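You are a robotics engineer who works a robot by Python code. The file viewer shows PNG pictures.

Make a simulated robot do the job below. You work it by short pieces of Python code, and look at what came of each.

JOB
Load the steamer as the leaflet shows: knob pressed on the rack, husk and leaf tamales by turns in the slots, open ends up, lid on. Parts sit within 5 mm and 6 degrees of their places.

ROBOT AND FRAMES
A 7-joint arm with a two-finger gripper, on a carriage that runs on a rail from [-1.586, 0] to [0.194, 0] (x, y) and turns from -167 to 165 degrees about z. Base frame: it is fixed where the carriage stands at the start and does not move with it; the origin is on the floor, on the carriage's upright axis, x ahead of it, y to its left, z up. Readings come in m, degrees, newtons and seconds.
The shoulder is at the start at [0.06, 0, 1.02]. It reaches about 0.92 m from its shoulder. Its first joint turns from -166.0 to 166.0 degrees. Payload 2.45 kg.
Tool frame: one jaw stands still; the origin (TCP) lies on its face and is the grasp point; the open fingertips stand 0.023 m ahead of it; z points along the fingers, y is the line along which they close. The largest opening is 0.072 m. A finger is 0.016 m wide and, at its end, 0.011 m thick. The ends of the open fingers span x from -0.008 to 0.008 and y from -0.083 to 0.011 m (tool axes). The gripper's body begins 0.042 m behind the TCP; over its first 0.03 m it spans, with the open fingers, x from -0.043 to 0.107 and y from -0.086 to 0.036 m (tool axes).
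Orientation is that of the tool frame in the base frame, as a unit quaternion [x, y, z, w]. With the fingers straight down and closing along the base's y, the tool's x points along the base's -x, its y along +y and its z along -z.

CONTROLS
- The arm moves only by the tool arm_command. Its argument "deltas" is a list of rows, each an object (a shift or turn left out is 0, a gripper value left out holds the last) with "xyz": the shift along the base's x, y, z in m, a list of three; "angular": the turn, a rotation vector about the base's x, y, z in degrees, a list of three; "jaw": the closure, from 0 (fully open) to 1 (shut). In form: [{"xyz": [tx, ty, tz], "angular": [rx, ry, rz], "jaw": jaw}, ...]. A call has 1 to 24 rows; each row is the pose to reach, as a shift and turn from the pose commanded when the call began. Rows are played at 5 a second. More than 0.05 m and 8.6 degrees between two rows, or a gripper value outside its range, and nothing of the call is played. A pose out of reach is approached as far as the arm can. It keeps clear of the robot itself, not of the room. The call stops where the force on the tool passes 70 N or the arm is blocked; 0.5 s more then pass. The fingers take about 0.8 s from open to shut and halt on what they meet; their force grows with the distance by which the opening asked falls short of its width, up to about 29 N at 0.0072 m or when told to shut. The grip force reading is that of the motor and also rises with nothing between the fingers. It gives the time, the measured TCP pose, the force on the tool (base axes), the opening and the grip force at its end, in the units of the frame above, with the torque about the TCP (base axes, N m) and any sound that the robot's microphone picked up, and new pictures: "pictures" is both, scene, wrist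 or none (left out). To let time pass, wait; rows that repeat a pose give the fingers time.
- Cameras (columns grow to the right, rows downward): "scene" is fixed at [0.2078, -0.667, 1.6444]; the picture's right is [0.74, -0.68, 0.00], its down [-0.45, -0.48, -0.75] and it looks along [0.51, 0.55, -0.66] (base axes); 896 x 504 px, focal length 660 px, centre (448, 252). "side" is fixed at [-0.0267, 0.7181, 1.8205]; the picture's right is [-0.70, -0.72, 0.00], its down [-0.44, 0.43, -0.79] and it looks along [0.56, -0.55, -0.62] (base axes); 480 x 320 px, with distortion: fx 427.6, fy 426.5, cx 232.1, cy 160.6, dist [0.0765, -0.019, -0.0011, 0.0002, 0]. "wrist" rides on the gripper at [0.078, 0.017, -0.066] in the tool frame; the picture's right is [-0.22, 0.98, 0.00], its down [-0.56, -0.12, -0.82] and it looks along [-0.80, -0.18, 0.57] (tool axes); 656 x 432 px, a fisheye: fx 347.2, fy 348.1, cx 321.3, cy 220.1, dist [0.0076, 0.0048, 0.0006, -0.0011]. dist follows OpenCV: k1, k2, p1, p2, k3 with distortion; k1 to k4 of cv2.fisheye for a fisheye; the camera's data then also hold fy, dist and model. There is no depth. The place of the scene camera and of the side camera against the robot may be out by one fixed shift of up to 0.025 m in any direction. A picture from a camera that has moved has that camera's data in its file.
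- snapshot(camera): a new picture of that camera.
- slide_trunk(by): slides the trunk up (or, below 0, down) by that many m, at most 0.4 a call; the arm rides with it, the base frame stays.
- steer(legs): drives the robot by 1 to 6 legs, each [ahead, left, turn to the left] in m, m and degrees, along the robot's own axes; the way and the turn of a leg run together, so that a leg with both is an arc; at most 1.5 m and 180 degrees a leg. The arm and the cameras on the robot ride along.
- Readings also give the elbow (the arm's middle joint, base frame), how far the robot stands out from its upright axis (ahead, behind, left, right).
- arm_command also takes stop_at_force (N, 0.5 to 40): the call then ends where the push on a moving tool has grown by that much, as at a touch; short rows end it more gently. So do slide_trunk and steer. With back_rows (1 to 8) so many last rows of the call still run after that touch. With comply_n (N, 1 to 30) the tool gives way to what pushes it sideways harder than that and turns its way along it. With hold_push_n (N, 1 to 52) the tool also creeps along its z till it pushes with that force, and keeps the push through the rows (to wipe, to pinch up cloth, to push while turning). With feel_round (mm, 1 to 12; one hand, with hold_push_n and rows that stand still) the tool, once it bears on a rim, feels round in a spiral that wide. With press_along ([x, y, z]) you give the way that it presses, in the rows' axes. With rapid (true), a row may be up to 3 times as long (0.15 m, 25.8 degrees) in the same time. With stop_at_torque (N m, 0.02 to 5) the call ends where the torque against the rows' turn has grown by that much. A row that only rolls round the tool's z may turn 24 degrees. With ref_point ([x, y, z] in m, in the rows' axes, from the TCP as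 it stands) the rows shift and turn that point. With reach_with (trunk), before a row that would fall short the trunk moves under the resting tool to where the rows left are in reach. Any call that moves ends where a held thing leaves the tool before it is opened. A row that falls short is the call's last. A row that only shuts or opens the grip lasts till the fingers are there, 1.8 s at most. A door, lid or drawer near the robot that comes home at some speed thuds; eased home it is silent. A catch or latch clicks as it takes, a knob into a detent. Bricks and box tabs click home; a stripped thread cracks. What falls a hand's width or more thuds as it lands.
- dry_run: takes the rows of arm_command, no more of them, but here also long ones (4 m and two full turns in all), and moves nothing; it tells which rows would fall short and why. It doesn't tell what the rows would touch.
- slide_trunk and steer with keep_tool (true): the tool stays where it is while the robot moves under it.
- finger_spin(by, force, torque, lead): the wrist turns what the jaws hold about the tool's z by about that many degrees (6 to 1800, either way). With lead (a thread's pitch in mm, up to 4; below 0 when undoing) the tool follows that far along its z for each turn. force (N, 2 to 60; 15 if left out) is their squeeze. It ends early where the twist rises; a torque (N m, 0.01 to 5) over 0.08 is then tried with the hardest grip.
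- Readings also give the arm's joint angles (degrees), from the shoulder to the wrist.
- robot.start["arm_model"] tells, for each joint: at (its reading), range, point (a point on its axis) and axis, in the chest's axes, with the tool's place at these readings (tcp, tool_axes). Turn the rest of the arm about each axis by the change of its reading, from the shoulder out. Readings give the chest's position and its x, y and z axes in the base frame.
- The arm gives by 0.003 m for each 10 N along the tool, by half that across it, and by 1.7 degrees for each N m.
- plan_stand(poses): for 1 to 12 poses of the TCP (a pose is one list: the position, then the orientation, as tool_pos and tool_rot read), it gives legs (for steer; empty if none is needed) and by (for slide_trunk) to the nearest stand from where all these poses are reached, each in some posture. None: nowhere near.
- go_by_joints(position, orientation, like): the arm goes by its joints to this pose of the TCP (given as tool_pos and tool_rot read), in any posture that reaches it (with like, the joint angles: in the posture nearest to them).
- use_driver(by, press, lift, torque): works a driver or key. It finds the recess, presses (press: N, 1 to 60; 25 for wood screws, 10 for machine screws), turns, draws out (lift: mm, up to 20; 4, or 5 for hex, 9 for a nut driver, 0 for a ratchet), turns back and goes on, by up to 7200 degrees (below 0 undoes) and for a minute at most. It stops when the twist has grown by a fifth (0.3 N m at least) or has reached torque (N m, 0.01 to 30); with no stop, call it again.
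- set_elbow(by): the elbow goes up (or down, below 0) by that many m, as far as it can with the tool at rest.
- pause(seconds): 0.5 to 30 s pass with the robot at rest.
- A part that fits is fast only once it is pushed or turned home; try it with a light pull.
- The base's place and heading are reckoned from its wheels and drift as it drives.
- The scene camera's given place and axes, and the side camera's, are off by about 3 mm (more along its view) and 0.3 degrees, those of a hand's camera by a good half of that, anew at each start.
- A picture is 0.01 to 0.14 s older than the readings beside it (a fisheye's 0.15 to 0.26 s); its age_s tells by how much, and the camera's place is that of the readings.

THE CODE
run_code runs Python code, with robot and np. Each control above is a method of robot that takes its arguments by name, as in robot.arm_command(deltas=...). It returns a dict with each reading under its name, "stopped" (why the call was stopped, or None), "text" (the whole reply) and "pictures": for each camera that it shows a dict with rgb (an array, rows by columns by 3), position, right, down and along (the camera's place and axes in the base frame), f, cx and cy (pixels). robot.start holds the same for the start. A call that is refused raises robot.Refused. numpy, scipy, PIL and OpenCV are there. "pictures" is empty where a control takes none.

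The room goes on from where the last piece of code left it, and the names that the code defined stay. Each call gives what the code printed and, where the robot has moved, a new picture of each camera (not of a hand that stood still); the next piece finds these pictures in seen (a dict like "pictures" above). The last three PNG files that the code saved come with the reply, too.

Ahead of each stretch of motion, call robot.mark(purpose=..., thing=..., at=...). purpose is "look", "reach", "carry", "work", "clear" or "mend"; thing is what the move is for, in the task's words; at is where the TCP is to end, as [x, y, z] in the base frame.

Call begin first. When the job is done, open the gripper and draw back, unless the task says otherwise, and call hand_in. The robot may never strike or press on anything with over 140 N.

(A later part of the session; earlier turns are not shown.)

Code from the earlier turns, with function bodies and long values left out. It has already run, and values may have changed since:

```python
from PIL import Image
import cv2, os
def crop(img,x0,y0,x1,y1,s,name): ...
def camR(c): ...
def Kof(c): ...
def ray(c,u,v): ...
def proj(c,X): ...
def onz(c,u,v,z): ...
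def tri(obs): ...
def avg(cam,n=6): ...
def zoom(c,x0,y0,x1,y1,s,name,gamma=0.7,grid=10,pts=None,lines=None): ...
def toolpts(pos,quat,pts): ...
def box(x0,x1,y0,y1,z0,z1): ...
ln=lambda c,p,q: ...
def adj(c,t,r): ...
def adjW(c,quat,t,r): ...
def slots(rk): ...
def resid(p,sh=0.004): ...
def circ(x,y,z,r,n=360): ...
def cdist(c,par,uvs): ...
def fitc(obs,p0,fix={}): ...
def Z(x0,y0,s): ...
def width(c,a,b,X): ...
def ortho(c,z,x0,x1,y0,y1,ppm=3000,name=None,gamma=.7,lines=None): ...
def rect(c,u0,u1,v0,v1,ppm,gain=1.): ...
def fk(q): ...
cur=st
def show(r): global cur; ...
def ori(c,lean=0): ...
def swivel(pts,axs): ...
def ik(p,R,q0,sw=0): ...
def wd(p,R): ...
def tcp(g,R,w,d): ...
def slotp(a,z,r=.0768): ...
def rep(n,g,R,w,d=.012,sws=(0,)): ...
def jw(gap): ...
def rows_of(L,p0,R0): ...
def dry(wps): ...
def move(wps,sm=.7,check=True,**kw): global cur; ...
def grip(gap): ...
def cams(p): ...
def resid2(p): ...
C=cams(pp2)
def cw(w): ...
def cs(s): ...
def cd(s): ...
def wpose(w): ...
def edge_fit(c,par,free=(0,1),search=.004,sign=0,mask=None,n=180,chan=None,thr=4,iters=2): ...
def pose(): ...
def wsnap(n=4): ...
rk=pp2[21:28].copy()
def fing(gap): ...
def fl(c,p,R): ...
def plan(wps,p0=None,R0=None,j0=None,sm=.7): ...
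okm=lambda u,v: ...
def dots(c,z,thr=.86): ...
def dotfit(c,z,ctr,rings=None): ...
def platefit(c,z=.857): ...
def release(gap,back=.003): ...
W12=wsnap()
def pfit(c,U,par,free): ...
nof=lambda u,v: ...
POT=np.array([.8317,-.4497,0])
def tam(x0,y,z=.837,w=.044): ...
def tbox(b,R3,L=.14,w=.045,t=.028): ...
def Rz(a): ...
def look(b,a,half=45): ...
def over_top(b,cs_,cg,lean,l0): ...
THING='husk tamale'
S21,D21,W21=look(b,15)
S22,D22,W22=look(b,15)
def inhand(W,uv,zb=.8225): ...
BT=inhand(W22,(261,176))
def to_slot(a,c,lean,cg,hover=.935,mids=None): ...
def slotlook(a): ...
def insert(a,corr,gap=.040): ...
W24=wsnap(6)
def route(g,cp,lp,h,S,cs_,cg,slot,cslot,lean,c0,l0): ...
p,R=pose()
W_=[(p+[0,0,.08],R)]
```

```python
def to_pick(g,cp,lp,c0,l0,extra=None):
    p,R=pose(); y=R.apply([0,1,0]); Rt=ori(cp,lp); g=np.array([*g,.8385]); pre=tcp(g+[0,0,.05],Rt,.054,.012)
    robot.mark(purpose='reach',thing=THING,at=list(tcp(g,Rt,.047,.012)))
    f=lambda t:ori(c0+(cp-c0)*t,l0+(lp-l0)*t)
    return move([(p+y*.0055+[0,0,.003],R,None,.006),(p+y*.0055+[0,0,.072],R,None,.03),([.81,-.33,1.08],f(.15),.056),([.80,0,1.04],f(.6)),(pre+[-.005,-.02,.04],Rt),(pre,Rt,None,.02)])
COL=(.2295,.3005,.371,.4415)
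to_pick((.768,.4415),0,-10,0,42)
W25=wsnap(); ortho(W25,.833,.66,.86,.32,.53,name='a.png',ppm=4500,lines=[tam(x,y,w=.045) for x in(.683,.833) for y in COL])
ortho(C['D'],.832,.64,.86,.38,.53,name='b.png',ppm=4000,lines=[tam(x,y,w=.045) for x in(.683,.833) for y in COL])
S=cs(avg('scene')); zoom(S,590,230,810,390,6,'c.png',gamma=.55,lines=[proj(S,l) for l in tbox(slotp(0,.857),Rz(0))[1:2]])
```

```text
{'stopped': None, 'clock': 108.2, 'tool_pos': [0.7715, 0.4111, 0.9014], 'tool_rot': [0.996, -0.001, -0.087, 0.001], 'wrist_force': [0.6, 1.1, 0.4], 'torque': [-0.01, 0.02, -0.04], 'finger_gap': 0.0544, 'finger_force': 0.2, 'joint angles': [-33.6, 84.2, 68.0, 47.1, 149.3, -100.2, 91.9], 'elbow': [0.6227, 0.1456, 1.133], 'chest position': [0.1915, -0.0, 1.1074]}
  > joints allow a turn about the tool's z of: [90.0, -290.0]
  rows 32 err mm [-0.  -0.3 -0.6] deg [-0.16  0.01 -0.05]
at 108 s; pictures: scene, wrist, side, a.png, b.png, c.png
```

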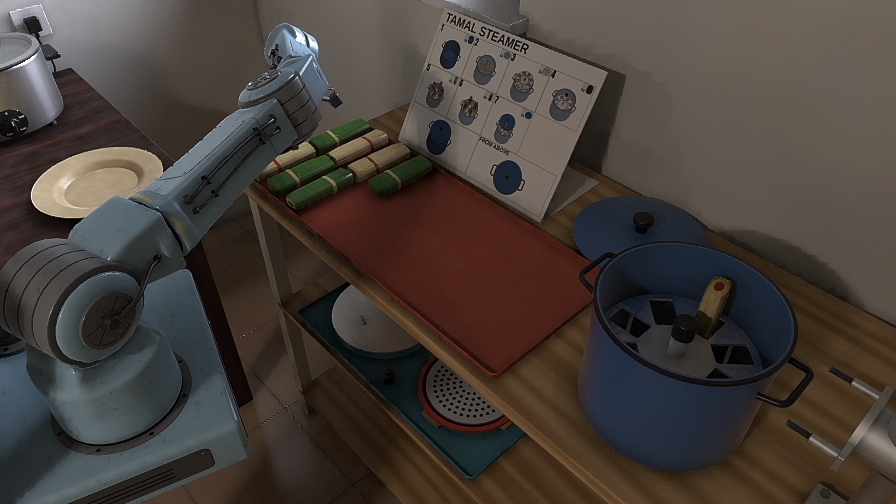

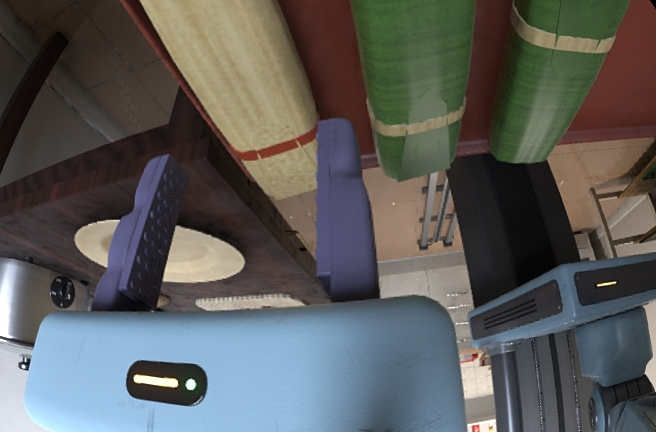

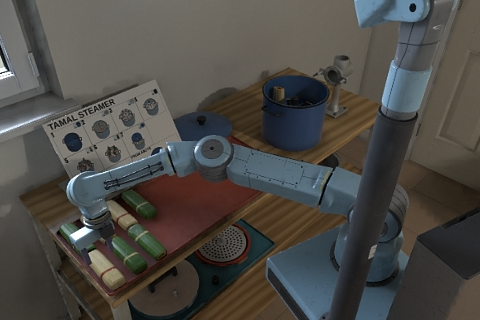

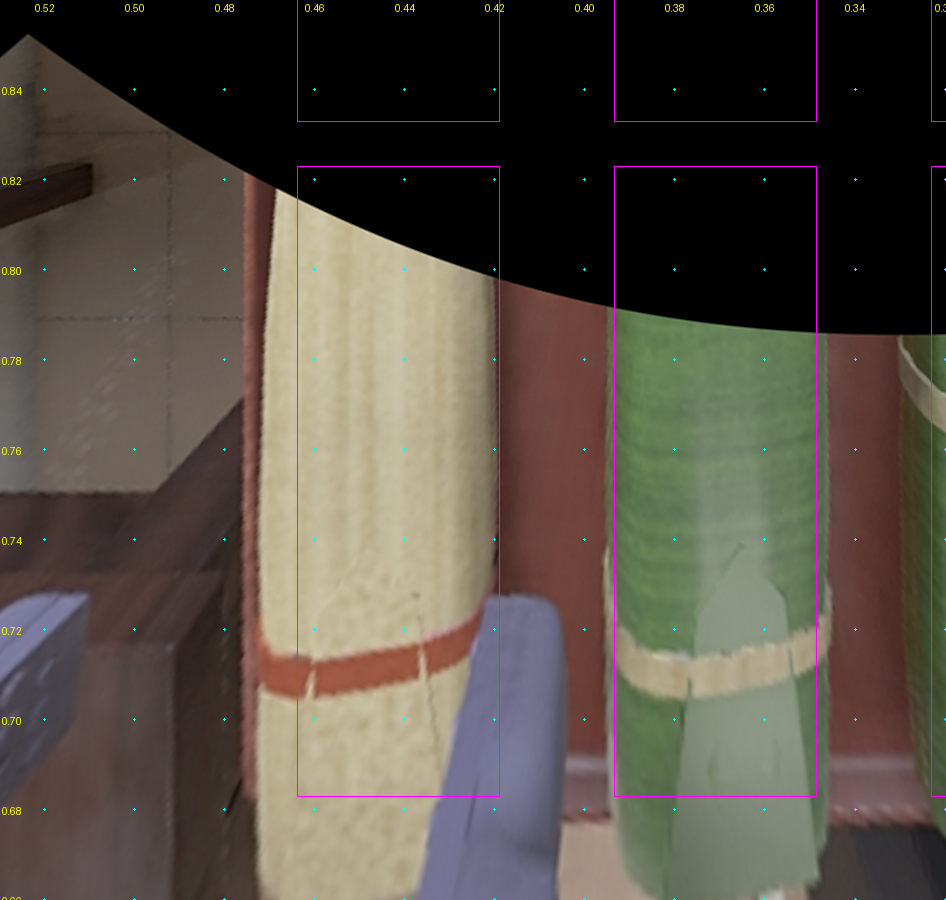

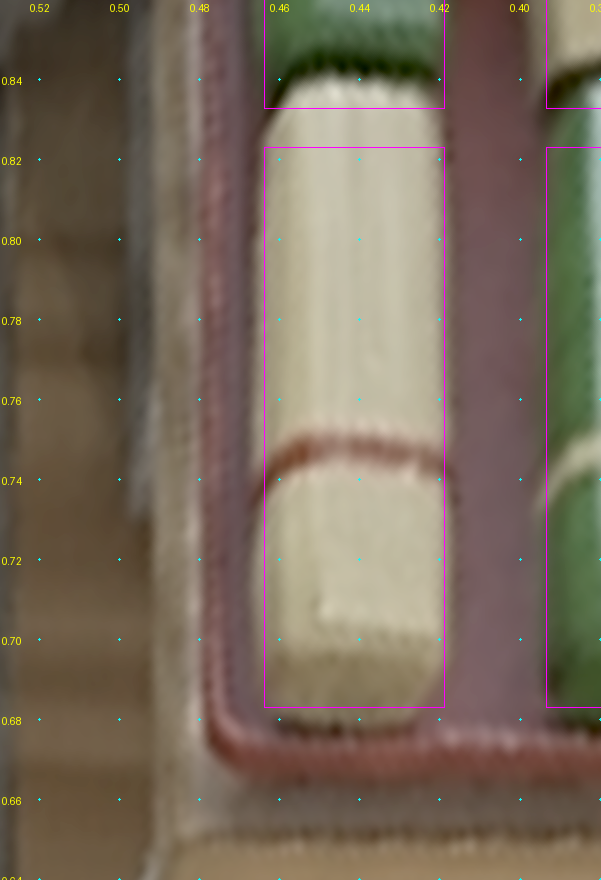

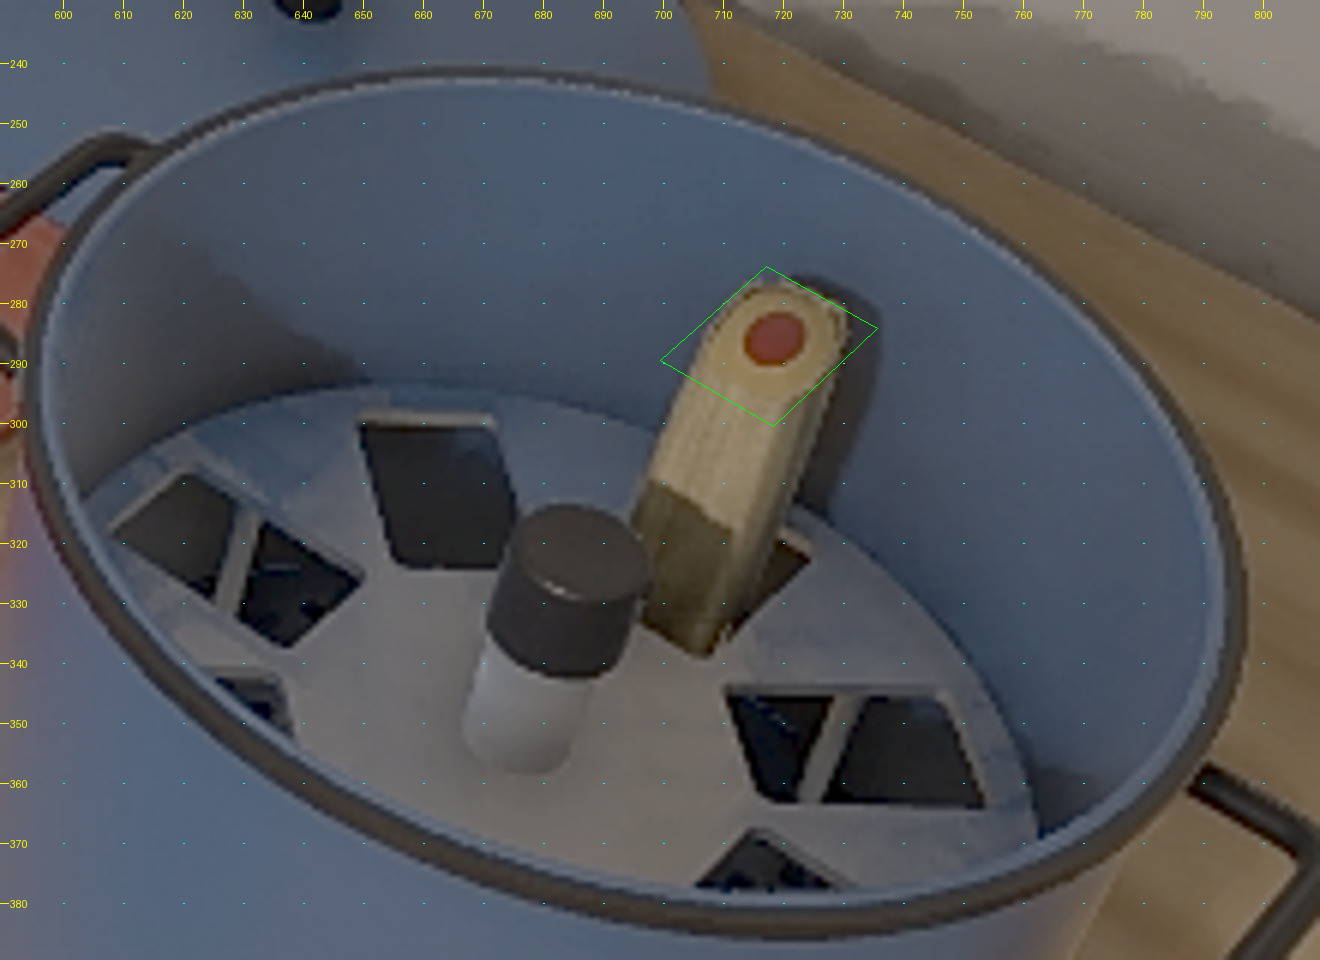

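```python
def pick(g,cp,lp,z=.8385,guard=None):
    Rt=ori(cp,lp); g=np.array([*g,z]); kw={'stop_at_force':guard} if guard else {}
    r=move([(tcp(g+[0,0,.012],Rt,.052,.012),Rt,.056,.02),(tcp(g,Rt,.048,.012),Rt,.056,.008)],**kw)
    if not r['stopped']: grip(.036)
pick((.768,.4418),0,-10,z=.845,guard=5)
W26=wsnap(); zoom(W26,0,0,656,330,2,'a.png',grid=20)
```

```text
{'stopped': None, 'clock': 110.7, 'tool_pos': [0.7713, 0.4154, 0.8577], 'tool_rot': [0.996, -0.001, -0.087, 0.001], 'wrist_force': [0.3, 0.7, 0.4], 'torque': [0.07, -0.02, -0.04], 'finger_gap': 0.0544, 'finger_force': 0.1, 'joint angles': [-35.2, 88.0, 66.8, 44.0, 146.7, -96.9, 88.9], 'elbow': [0.6183, 0.1573, 1.1076], 'chest position': [0.1915, -0.0001, 1.1074]}
  > joints allow a turn about the tool's z of: [90.0, -280.0]
  rows 7 err mm [-0.2  0.6  0. ] deg [-0.16  0.   -0.06]
{'stopped': None, 'clock': 111.2, 'tool_pos': [0.7712, 0.4156, 0.8577], 'tool_rot': [0.996, -0.001, -0.087, 0.001], 'wrist_force': [0.0, 0.8, 0.2], 'torque': [0.06, -0.04, -0.02], 'finger_gap': 0.0448, 'finger_force': 25.5, 'joint angles': [-35.1, 88.0, 66.9, 44.1, 146.7, -96.8, 88.9], 'elbow': [0.6148, 0.1566, 1.1076], 'chest position': [0.1915, -0.0, 1.1074]}
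  > mean force: [-0.11, 0.24, 0.27]
  > joints allow a turn about the tool's z of: [90.0, -280.0]
at 111 s; pictures: scene, wrist, side, a.png
```

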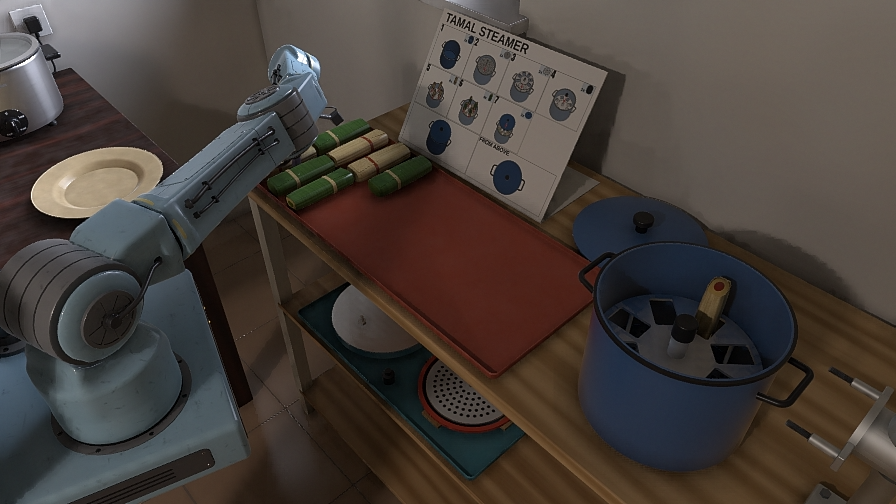

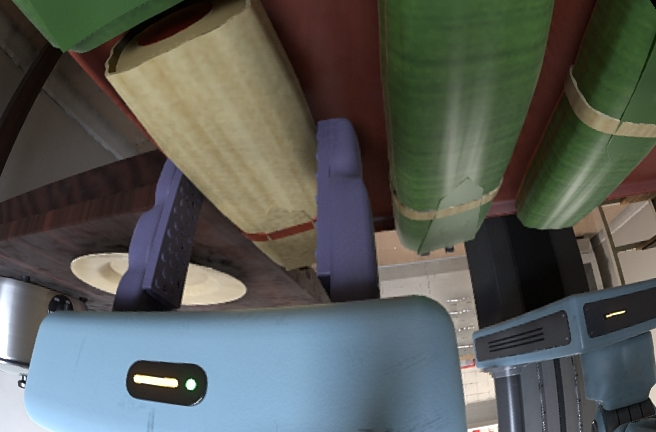

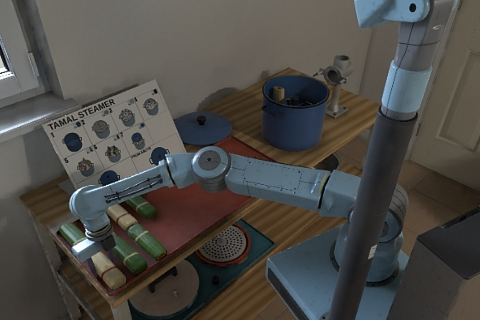

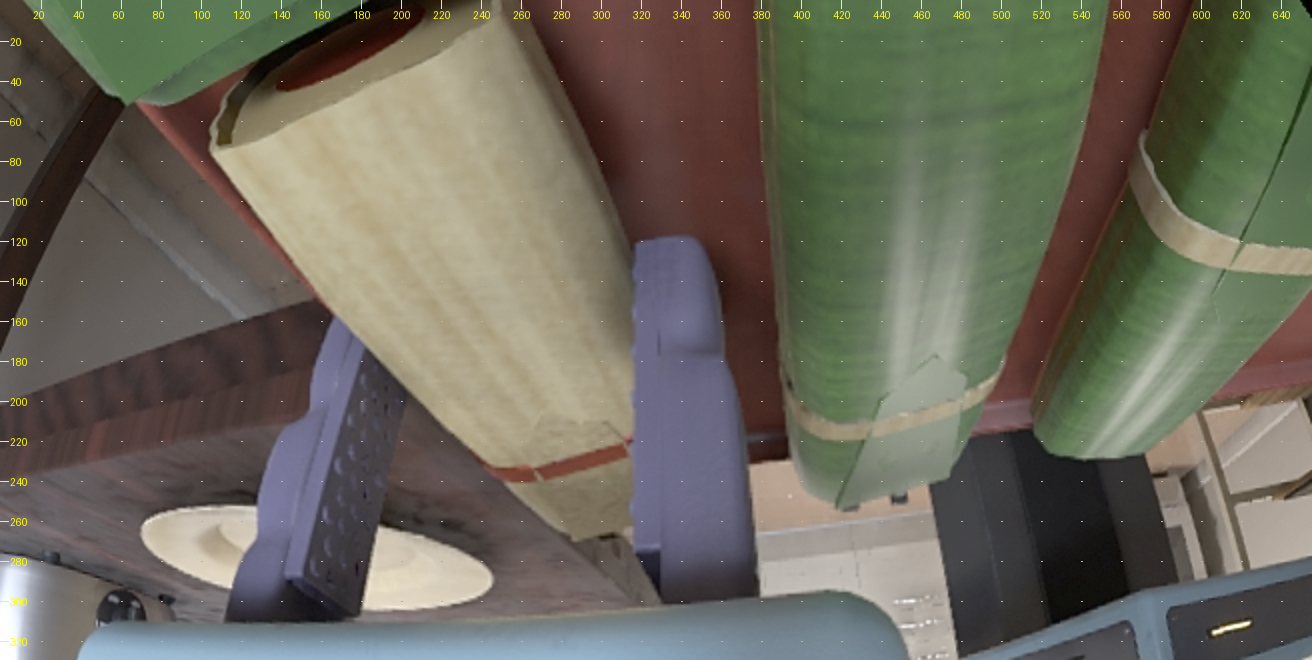

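```python
def to_stand(xc,cp,lp,S,cs_):
    global BT
    p,R=pose(); w=cur['finger_gap']; yc=(p+R.apply([0,-w/2,0]))[1]; BT=R.inv().apply(np.array([xc,yc,.8368])-p); BT[1]=-w/2
    Sd=np.array([*S,0]); Rs=ori(cs_,lp+90); T=lambda b,R_:np.array(b)-R_.apply(BT); g0=p+R.apply([0,-w/2,.012])
    robot.mark(purpose='carry',thing=THING,at=list(T(Sd+[0,0,.822],Rs)))
    f=lambda t,s:ori(cp+(cs_-cp)*t,lp+90*s); m=lambda t,z:np.array([*(g0[:2]+(Sd[:2]-g0[:2])*t),z])
    return move([(p+[0,0,.045],R,None,.02),(tcp(m(.3,.945),f(.33,.25),w,.012),f(.33,.25)),(tcp(m(.68,.975),f(.7,.65),w,.012),f(.7,.65)),(T(Sd+[0,0,.852],Rs),Rs),(T(Sd+[0,0,.829],Rs),Rs,None,.012)])
def setdown():
    r=show(robot.arm_command(deltas=[{'xyz':[0,0,-.002*k]} for k in range(1,10)],stop_at_force=2.5))
    p,R=pose(); b=p+R.apply(BT); print('bottom',b)
    if r['stopped'] and b[2]<.8255: release(.058); b[2]=.8225; return b
    raise RuntimeError('not down')
def slip(A,B,box_=(130,60,280,200)):
    x0,y0,x1,y1=box_; Image.fromarray(np.hstack([A['rgb'][:310,40:400],B['rgb'][:310,40:400]])).resize((1440,620)).save('s.png')
to_stand(.684,0,-10,(.81,.06),60); W27=wsnap(); slip(W26,W27)
```

```text
{'stopped': None, 'clock': 115.9, 'tool_pos': [0.8209, 0.0289, 0.9166], 'tool_rot': [0.662, 0.383, 0.558, -0.321], 'wrist_force': [0.0, 0.7, -1.3], 'torque': [-0.02, -0.03, 0.01], 'finger_gap': 0.0448, 'finger_force': 25.3, 'joint angles': [36.9, 86.4, 59.8, 102.6, 54.5, 25.7, 15.7], 'elbow': [0.5221, -0.3196, 1.1132], 'chest position': [0.1916, -0.0, 1.1074]}
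  > joints allow a turn about the tool's z of: [180.0, -290.0]
  rows 22 err mm [ 0.6  0.5 -0.2] deg [ 0.03 -0.26 -0.02]
at 116 s; pictures: scene, wrist, side, s.png
```

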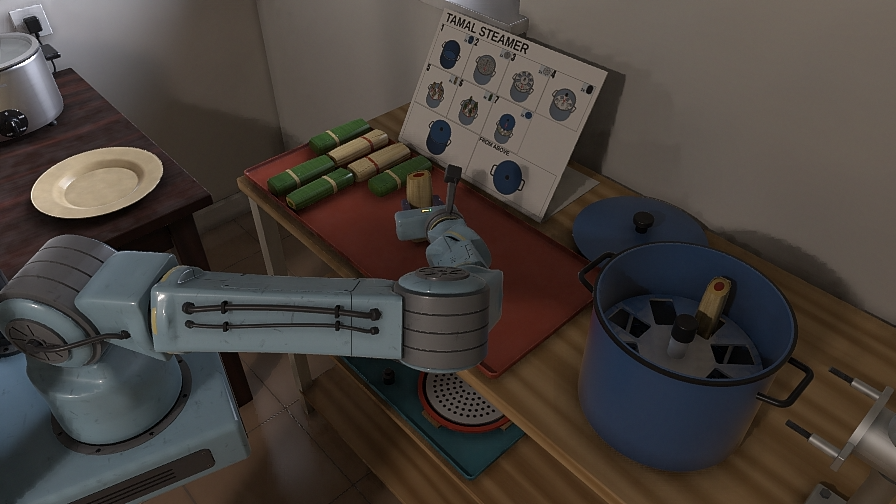

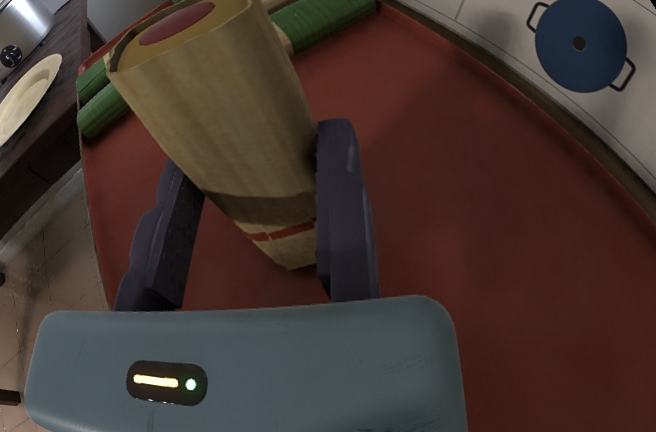

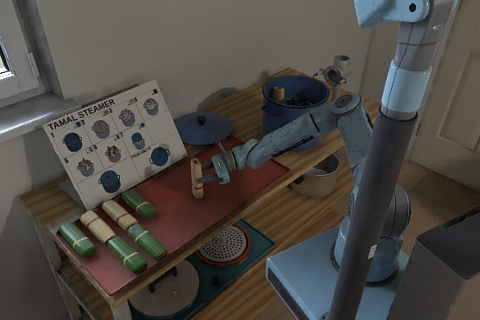

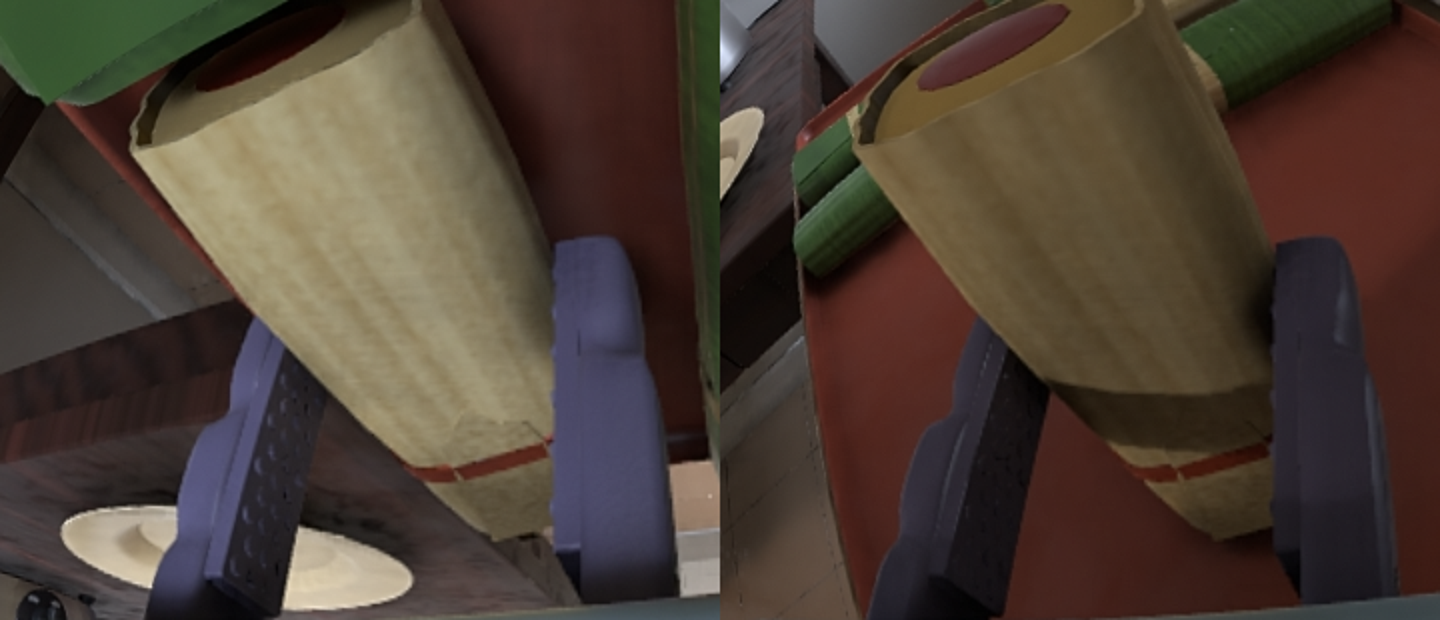

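```python
b=setdown(); over_top(b,60,-30,40,80); S28,D28,W28=look(b,-30)
```

```text
{'stopped': "stopped in row 5: the force on the tool changed by as much as was asked; the commanded pose now lies on the row's line, as far along as the tool got", 'clock': 117.4, 'tool_pos': [0.8218, 0.0272, 0.9106], 'tool_rot': [0.663, 0.383, 0.558, -0.321], 'wrist_force': [0.3, -0.1, -0.7], 'torque': [-0.04, -0.03, 0.02], 'finger_gap': 0.0448, 'finger_force': 25.5, 'joint angles': [36.8, 86.9, 59.4, 102.2, 54.2, 26.0, 15.5], 'elbow': [0.5249, -0.318, 1.1094], 'chest position': [0.1916, -0.0, 1.1074]}
  > joints allow a turn about the tool's z of: [180.0, -290.0]
  > stopped in row 5: the force on the tool changed by as much as was asked; the commanded pose now lies on the row's line, as far along as the tool got
bottom [0.8114 0.0592 0.8234]
{'stopped': None, 'clock': 118.3, 'tool_pos': [0.8219, 0.027, 0.9106], 'tool_rot': [0.663, 0.383, 0.558, -0.321], 'wrist_force': [-0.6, -0.7, 0.2], 'torque': [0.02, 0.02, -0.02], 'finger_gap': 0.0576, 'finger_force': 0.1, 'joint angles': [36.8, 87.0, 59.5, 102.1, 54.2, 26.0, 15.4], 'elbow': [0.5249, -0.318, 1.1094], 'chest position': [0.1916, -0.0001, 1.1074]}
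  > mean force: [0.42, -0.23, -0.01]
  > joints allow a turn about the tool's z of: [180.0, -290.0]
{'stopped': None, 'clock': 122.5, 'tool_pos': [0.7935, 0.0399, 0.9996], 'tool_rot': [0.909, -0.245, 0.328, 0.086], 'wrist_force': [0.1, -0.5, -0.4], 'torque': [0.0, 0.03, 0.02], 'finger_gap': 0.0488, 'finger_force': 0.1, 'joint angles': [17.3, 67.3, 74.9, 115.4, 98.0, -99.5, 147.7], 'elbow': [0.5876, -0.1884, 1.2552], 'chest position': [0.1915, 0.0001, 1.1072]}
  > joints allow a turn about the tool's z of: [20.0, -340.0]
  rows 19 err mm [-0.7  0.2  0.5] deg [ 0.36  0.23 -0.06]
at 123 s; pictures: scene, wrist, side, a.png, c.png
```

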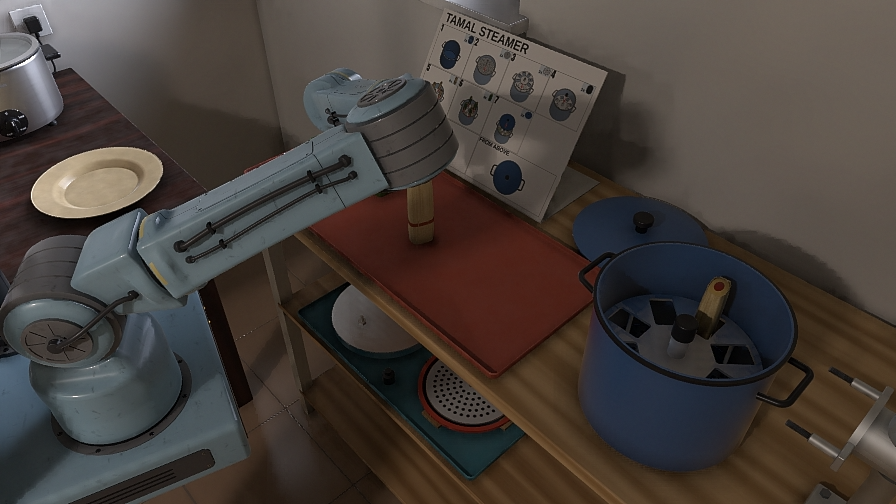

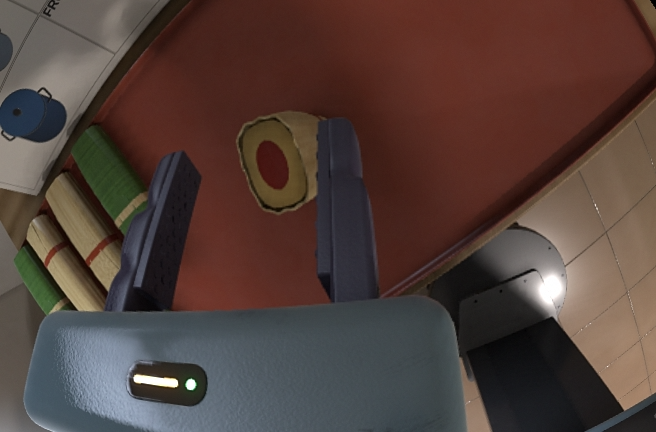

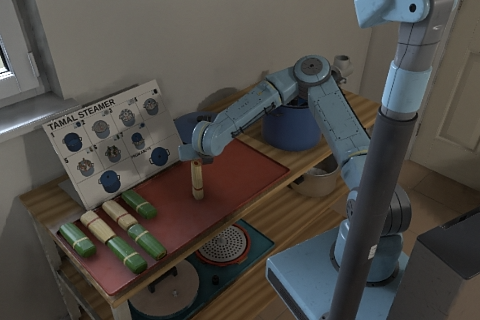

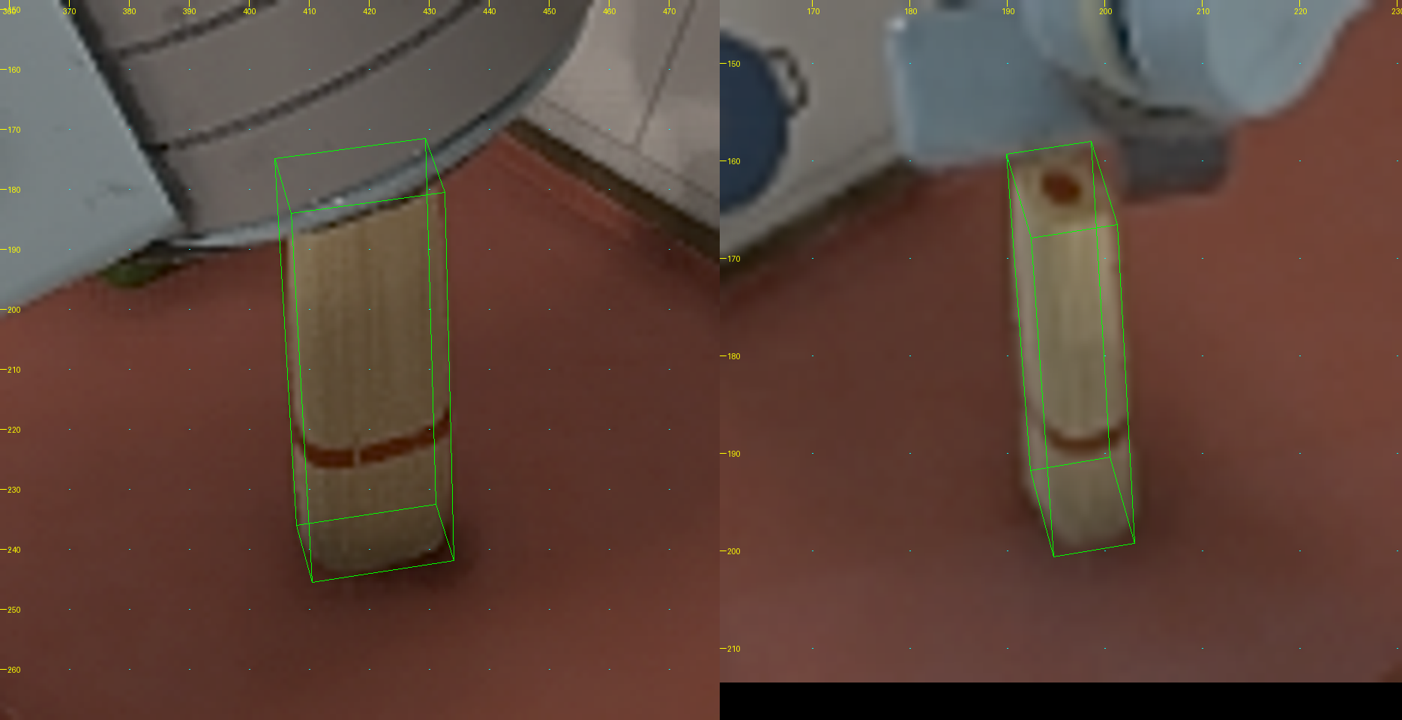

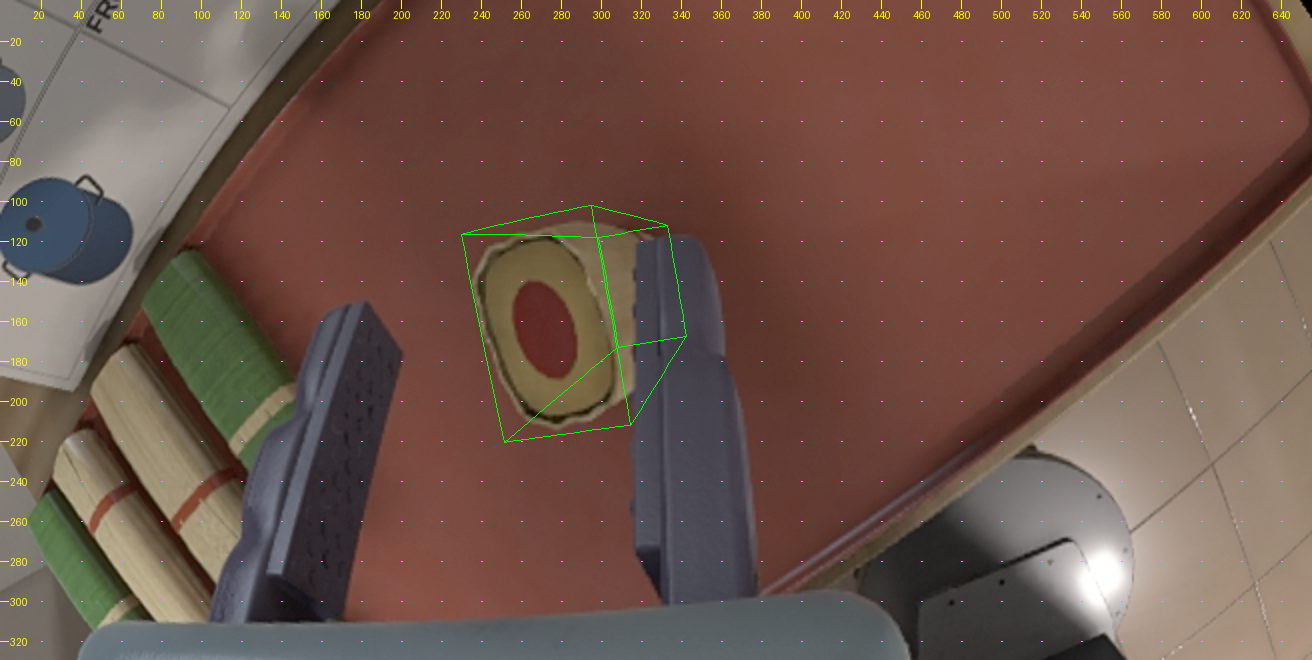

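```python
def filling(W,b):
    u,v=proj(W,[b[0],b[1],b[2]+.1385])[0].round().astype(int); im=cv2.GaussianBlur(W['rgb'].astype(np.float32),(0,0),1)+3
    f=np.log(im); ref=np.median(f[v-4:v+5,u-4:u+5].reshape(-1,3),0); dd=np.linalg.norm(f-ref,axis=2)
    n,lab,s,ce=cv2.connectedComponentsWithStats((dd<.3).astype(np.uint8)); i=lab[v,u]; print('filling',ce[i].round(1),s[i,2:],'pred',(u,v))
    assert i>0 and 700<s[i,4]<4500 and np.linalg.norm(ce[i]-[u,v])<14
    return ce[i]
def regrip(W,b,cg,lean,z=.943):
    global BT
    t=onz(W,*filling(W,b),.961); print(t,b); bb=np.array([*(.6*t[:2]+.4*b[:2]),0]); Rg=ori(cg,lean)
    move([(tcp(bb+[0,0,z+.013],Rg,.040,.012),Rg,.046,.02),(tcp(bb+[0,0,z],Rg,.030,.012),Rg,.040,.006)])
    grip(.018); Wn=wsnap(); BT=inhand(Wn,filling(Wn,b)); print(BT); assert .024<cur['finger_gap']<.029; return Wn
W29=regrip(W28,b,-30,40,.944)
to_slot(270,-90,40,-30); d,b,W30,S30=slotlook(270)
```

```text
filling [272.  164.4] [  31   46 1032] pred (np.int64(273), np.int64(163))
[0.8113 0.0599 0.961 ] [0.8114 0.0592 0.8225]
{'stopped': None, 'clock': 124.2, 'tool_pos': [0.7982, 0.0477, 0.9545], 'tool_rot': [0.906, -0.245, 0.334, 0.091], 'wrist_force': [-0.6, 0.0, -0.1], 'torque': [0.03, 0.02, -0.01], 'finger_gap': 0.0395, 'finger_force': 0.0, 'joint angles': [14.7, 72.0, 70.9, 114.5, 92.7, -100.4, 151.2], 'elbow': [0.6042, -0.1798, 1.222], 'chest position': [0.1916, -0.0, 1.1077]}
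  > joints allow a turn about the tool's z of: [20.0, -320.0]
  rows 8 err mm [-0.2  0.3 -0.5] deg [-0.31 -0.36 -0.23]
{'stopped': None, 'clock': 125.0, 'tool_pos': [0.7983, 0.0478, 0.9545], 'tool_rot': [0.906, -0.244, 0.333, 0.089], 'wrist_force': [0.5, 0.2, -0.3], 'torque': [0.02, -0.04, -0.02], 'finger_gap': 0.0267, 'finger_force': 26.3, 'joint angles': [14.7, 72.0, 70.9, 114.6, 92.6, -100.4, 151.2], 'elbow': [0.6064, -0.1769, 1.2194], 'chest position': [0.1916, -0.0, 1.1077]}
  > mean force: [0.19, 0.08, 0.34]
  > joints allow a turn about the tool's z of: [20.0, -320.0]
filling [262.8 176.7] [  46   70 2318] pred (np.int64(258), np.int64(176))
seen y -0.013 gap/2 0.01335
[-0.0782 -0.0129  0.1045]
{'stopped': None, 'clock': 130.7, 'tool_pos': [0.8209, -0.523, 1.0669], 'tool_rot': [0.665, -0.664, 0.241, 0.242], 'wrist_force': [-1.0, 0.2, -0.7], 'torque': [0.03, 0.0, -0.02], 'finger_gap': 0.0266, 'finger_force': 25.7, 'joint angles': [39.3, 73.7, 70.0, 48.3, 105.1, -97.1, 113.8], 'elbow': [0.5066, -0.3167, 1.2075], 'chest position': [0.1911, -0.0008, 1.1065]}
  > joints allow a turn about the tool's z of: [60.0, -280.0]
  rows 25 err mm [ 0.8 -0.8 -0.3] deg [ 0.06  0.14 -0.05]
disc [ 0.8314 -0.4504  0.9217  0.1127] (46, 46, np.float64(0.1)) offset [-0.3 -0.7 -0.9]
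bottom [ 0.8322 -0.5272  0.9346] minus slot [ 0.2 -0.7  0. ]
at 131 s; pictures: scene, wrist, side, c.png, a.png
```

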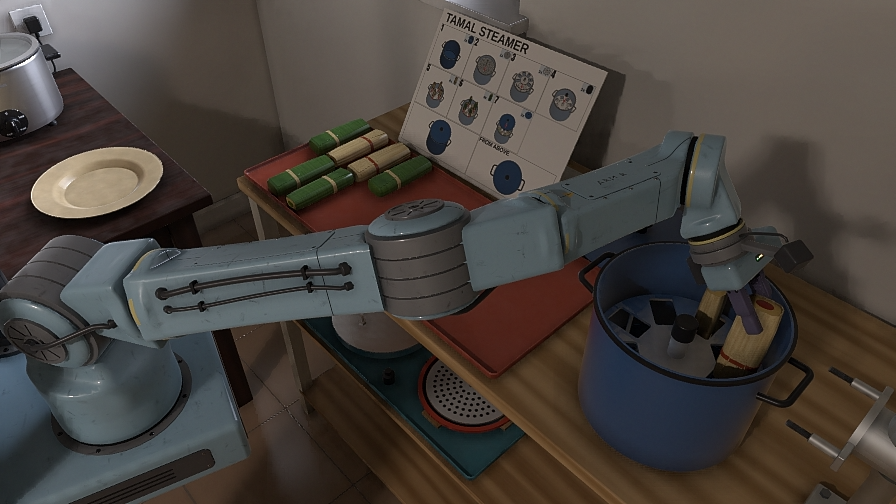

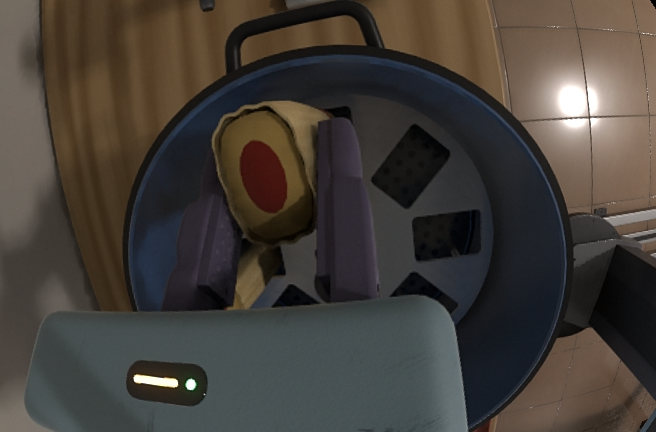

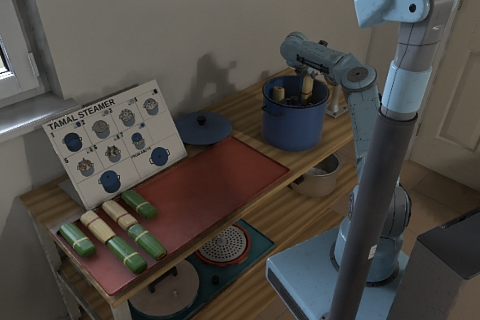

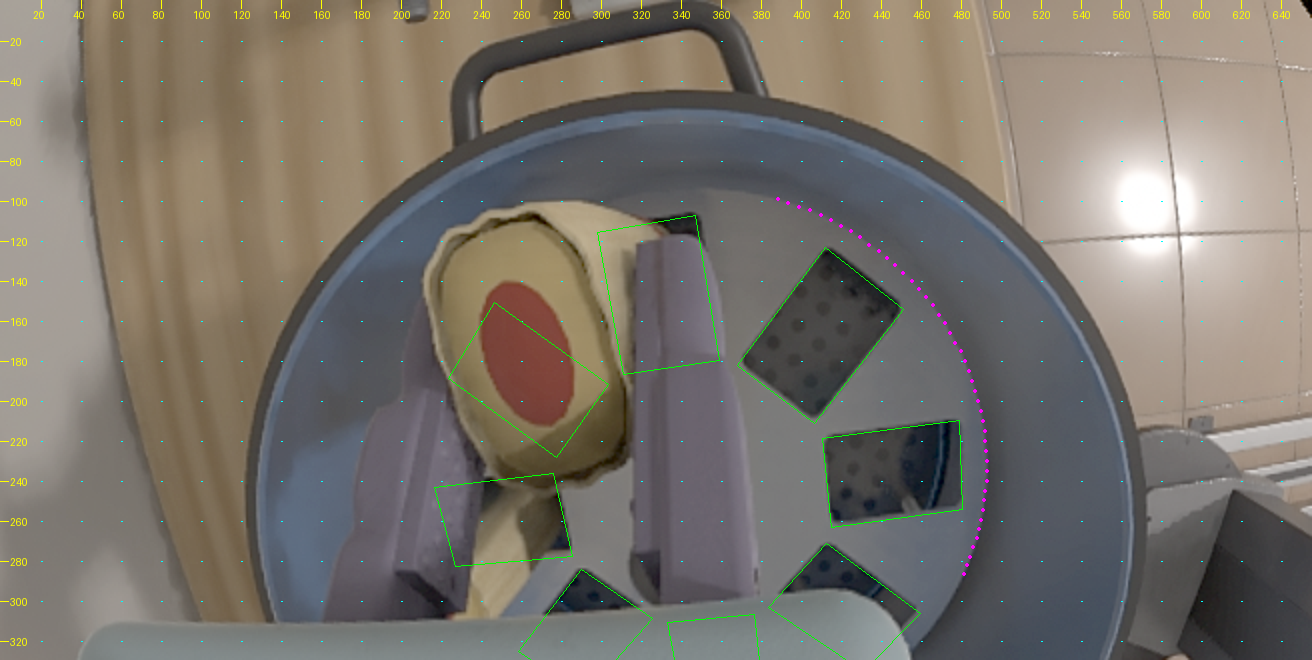

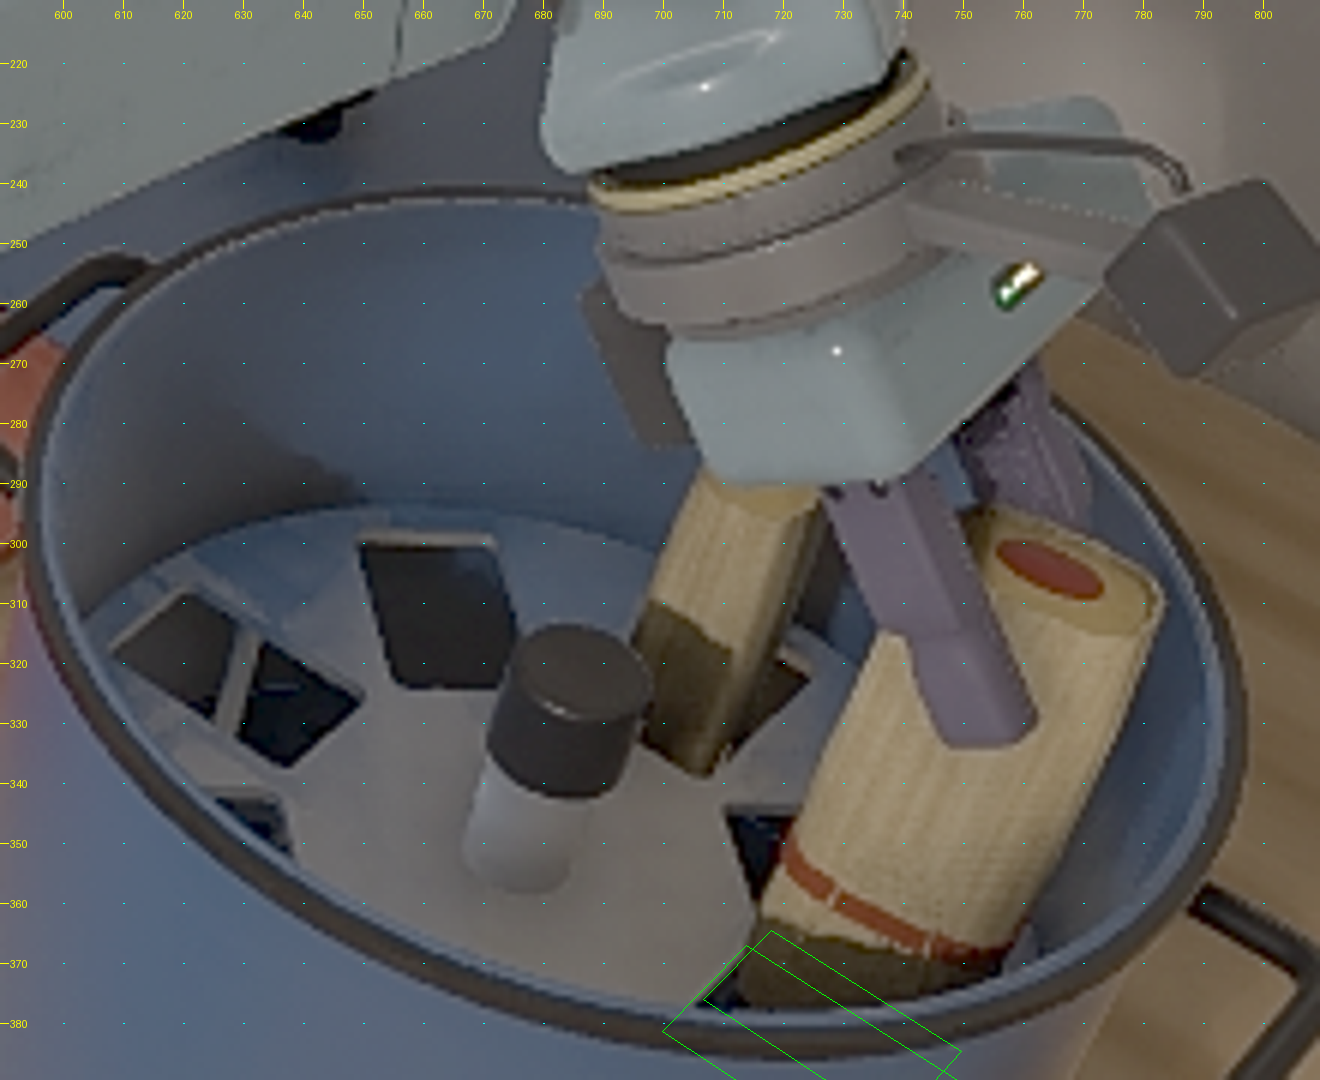

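```python
ok=insert(270,(-.0004,0)); assert ok
p,R=pose(); t=dry([(p+[0,0,.08],R)]+route((.915,.3005),0,4,.082,(.74,.09),50,-40,180,0,8,-90,40)); print(t, wd(tcp([.915,.3005,.8385],ori(0,4),.048,.012),ori(0,4)))
assert 'every' in t
def potlook(angs):
    S=cs(avg('scene')); zoom(S,590,230,810,390,5,'c.png',gamma=.55,lines=[proj(S,tbox(slotp(a,.857),Rz(a))[1]) for a in angs]); return S
def picklook(g):
    W=wsnap(); ortho(W,.837,g[0]-.1,g[0]+.1,g[1]-.11,g[1]+.11,name='a.png',ppm=4000,lines=[tam(x,y,w=.045) for x in(.684,.833) for y in COL]); print('cam',W['position']); return W
to_pick((.915,.3005),0,4,-90,40); W31=picklook((.915,.3005)); potlook((0,270));
```

```text
{'stopped': "stopped in row 19: the force on the tool changed by as much as was asked; the commanded pose now lies on the row's line, as far along as the tool got", 'clock': 135.0, 'tool_pos': [0.8199, -0.5211, 0.9911], 'tool_rot': [0.667, -0.662, 0.242, 0.242], 'wrist_force': [-1.2, 0.3, -0.6], 'torque': [0.0, 0.02, 0.01], 'finger_gap': 0.0266, 'finger_force': 25.4, 'joint angles': [40.3, 78.9, 67.6, 51.9, 99.6, -92.1, 117.7], 'elbow': [0.5064, -0.3242, 1.1715], 'chest position': [0.1922, -0.0, 1.1073]}
  > joints allow a turn about the tool's z of: [50.0, -290.0]
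  > stopped in row 19: the force on the tool changed by as much as was asked; the commanded pose now lies on the row's line, as far along as the tool got
  rows 19 err mm [-1.   1.6  7.7] deg [-0.06  0.    0.23]
bottom [ 0.8308 -0.5256  0.8587] minus slot [-1.2  0.9  1.7]
{'stopped': None, 'clock': 135.6, 'tool_pos': [0.8198, -0.521, 0.9914], 'tool_rot': [0.667, -0.662, 0.242, 0.242], 'wrist_force': [0.1, -0.5, 0.5], 'torque': [0.01, -0.02, 0.01], 'finger_gap': 0.0399, 'finger_force': 0.2, 'joint angles': [40.3, 78.8, 67.6, 51.9, 99.6, -92.1, 117.7], 'elbow': [0.5064, -0.3242, 1.1715], 'chest position': [0.192, 0.0001, 1.1074]}
  > mean force: [-0.53, 0.43, -0.14]
  > joints allow a turn about the tool's z of: [50.0, -290.0]
every row is in reach 0.7185762932474311
{'stopped': None, 'clock': 142.1, 'tool_pos': [0.9162, 0.2698, 0.9013], 'tool_rot': [0.999, -0.001, 0.034, 0.002], 'wrist_force': [0.6, -0.1, 0.7], 'torque': [-0.02, 0.02, 0.01], 'finger_gap': 0.0546, 'finger_force': 0.0, 'joint angles': [-21.7, 90.7, 85.1, 38.7, 121.8, -100.9, 76.7], 'elbow': [0.65, 0.0674, 1.1013], 'chest position': [0.1911, -0.0001, 1.1089]}
  > joints allow a turn about the tool's z of: [100.0, -250.0]
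  rows 29 err mm [ 0.7 -0.9 -1.2] deg [-0.22  0.12 -0.06]
cam [0.988  0.2545 0.9706]
at 142 s; pictures: scene, wrist, side, a.png, c.png
```

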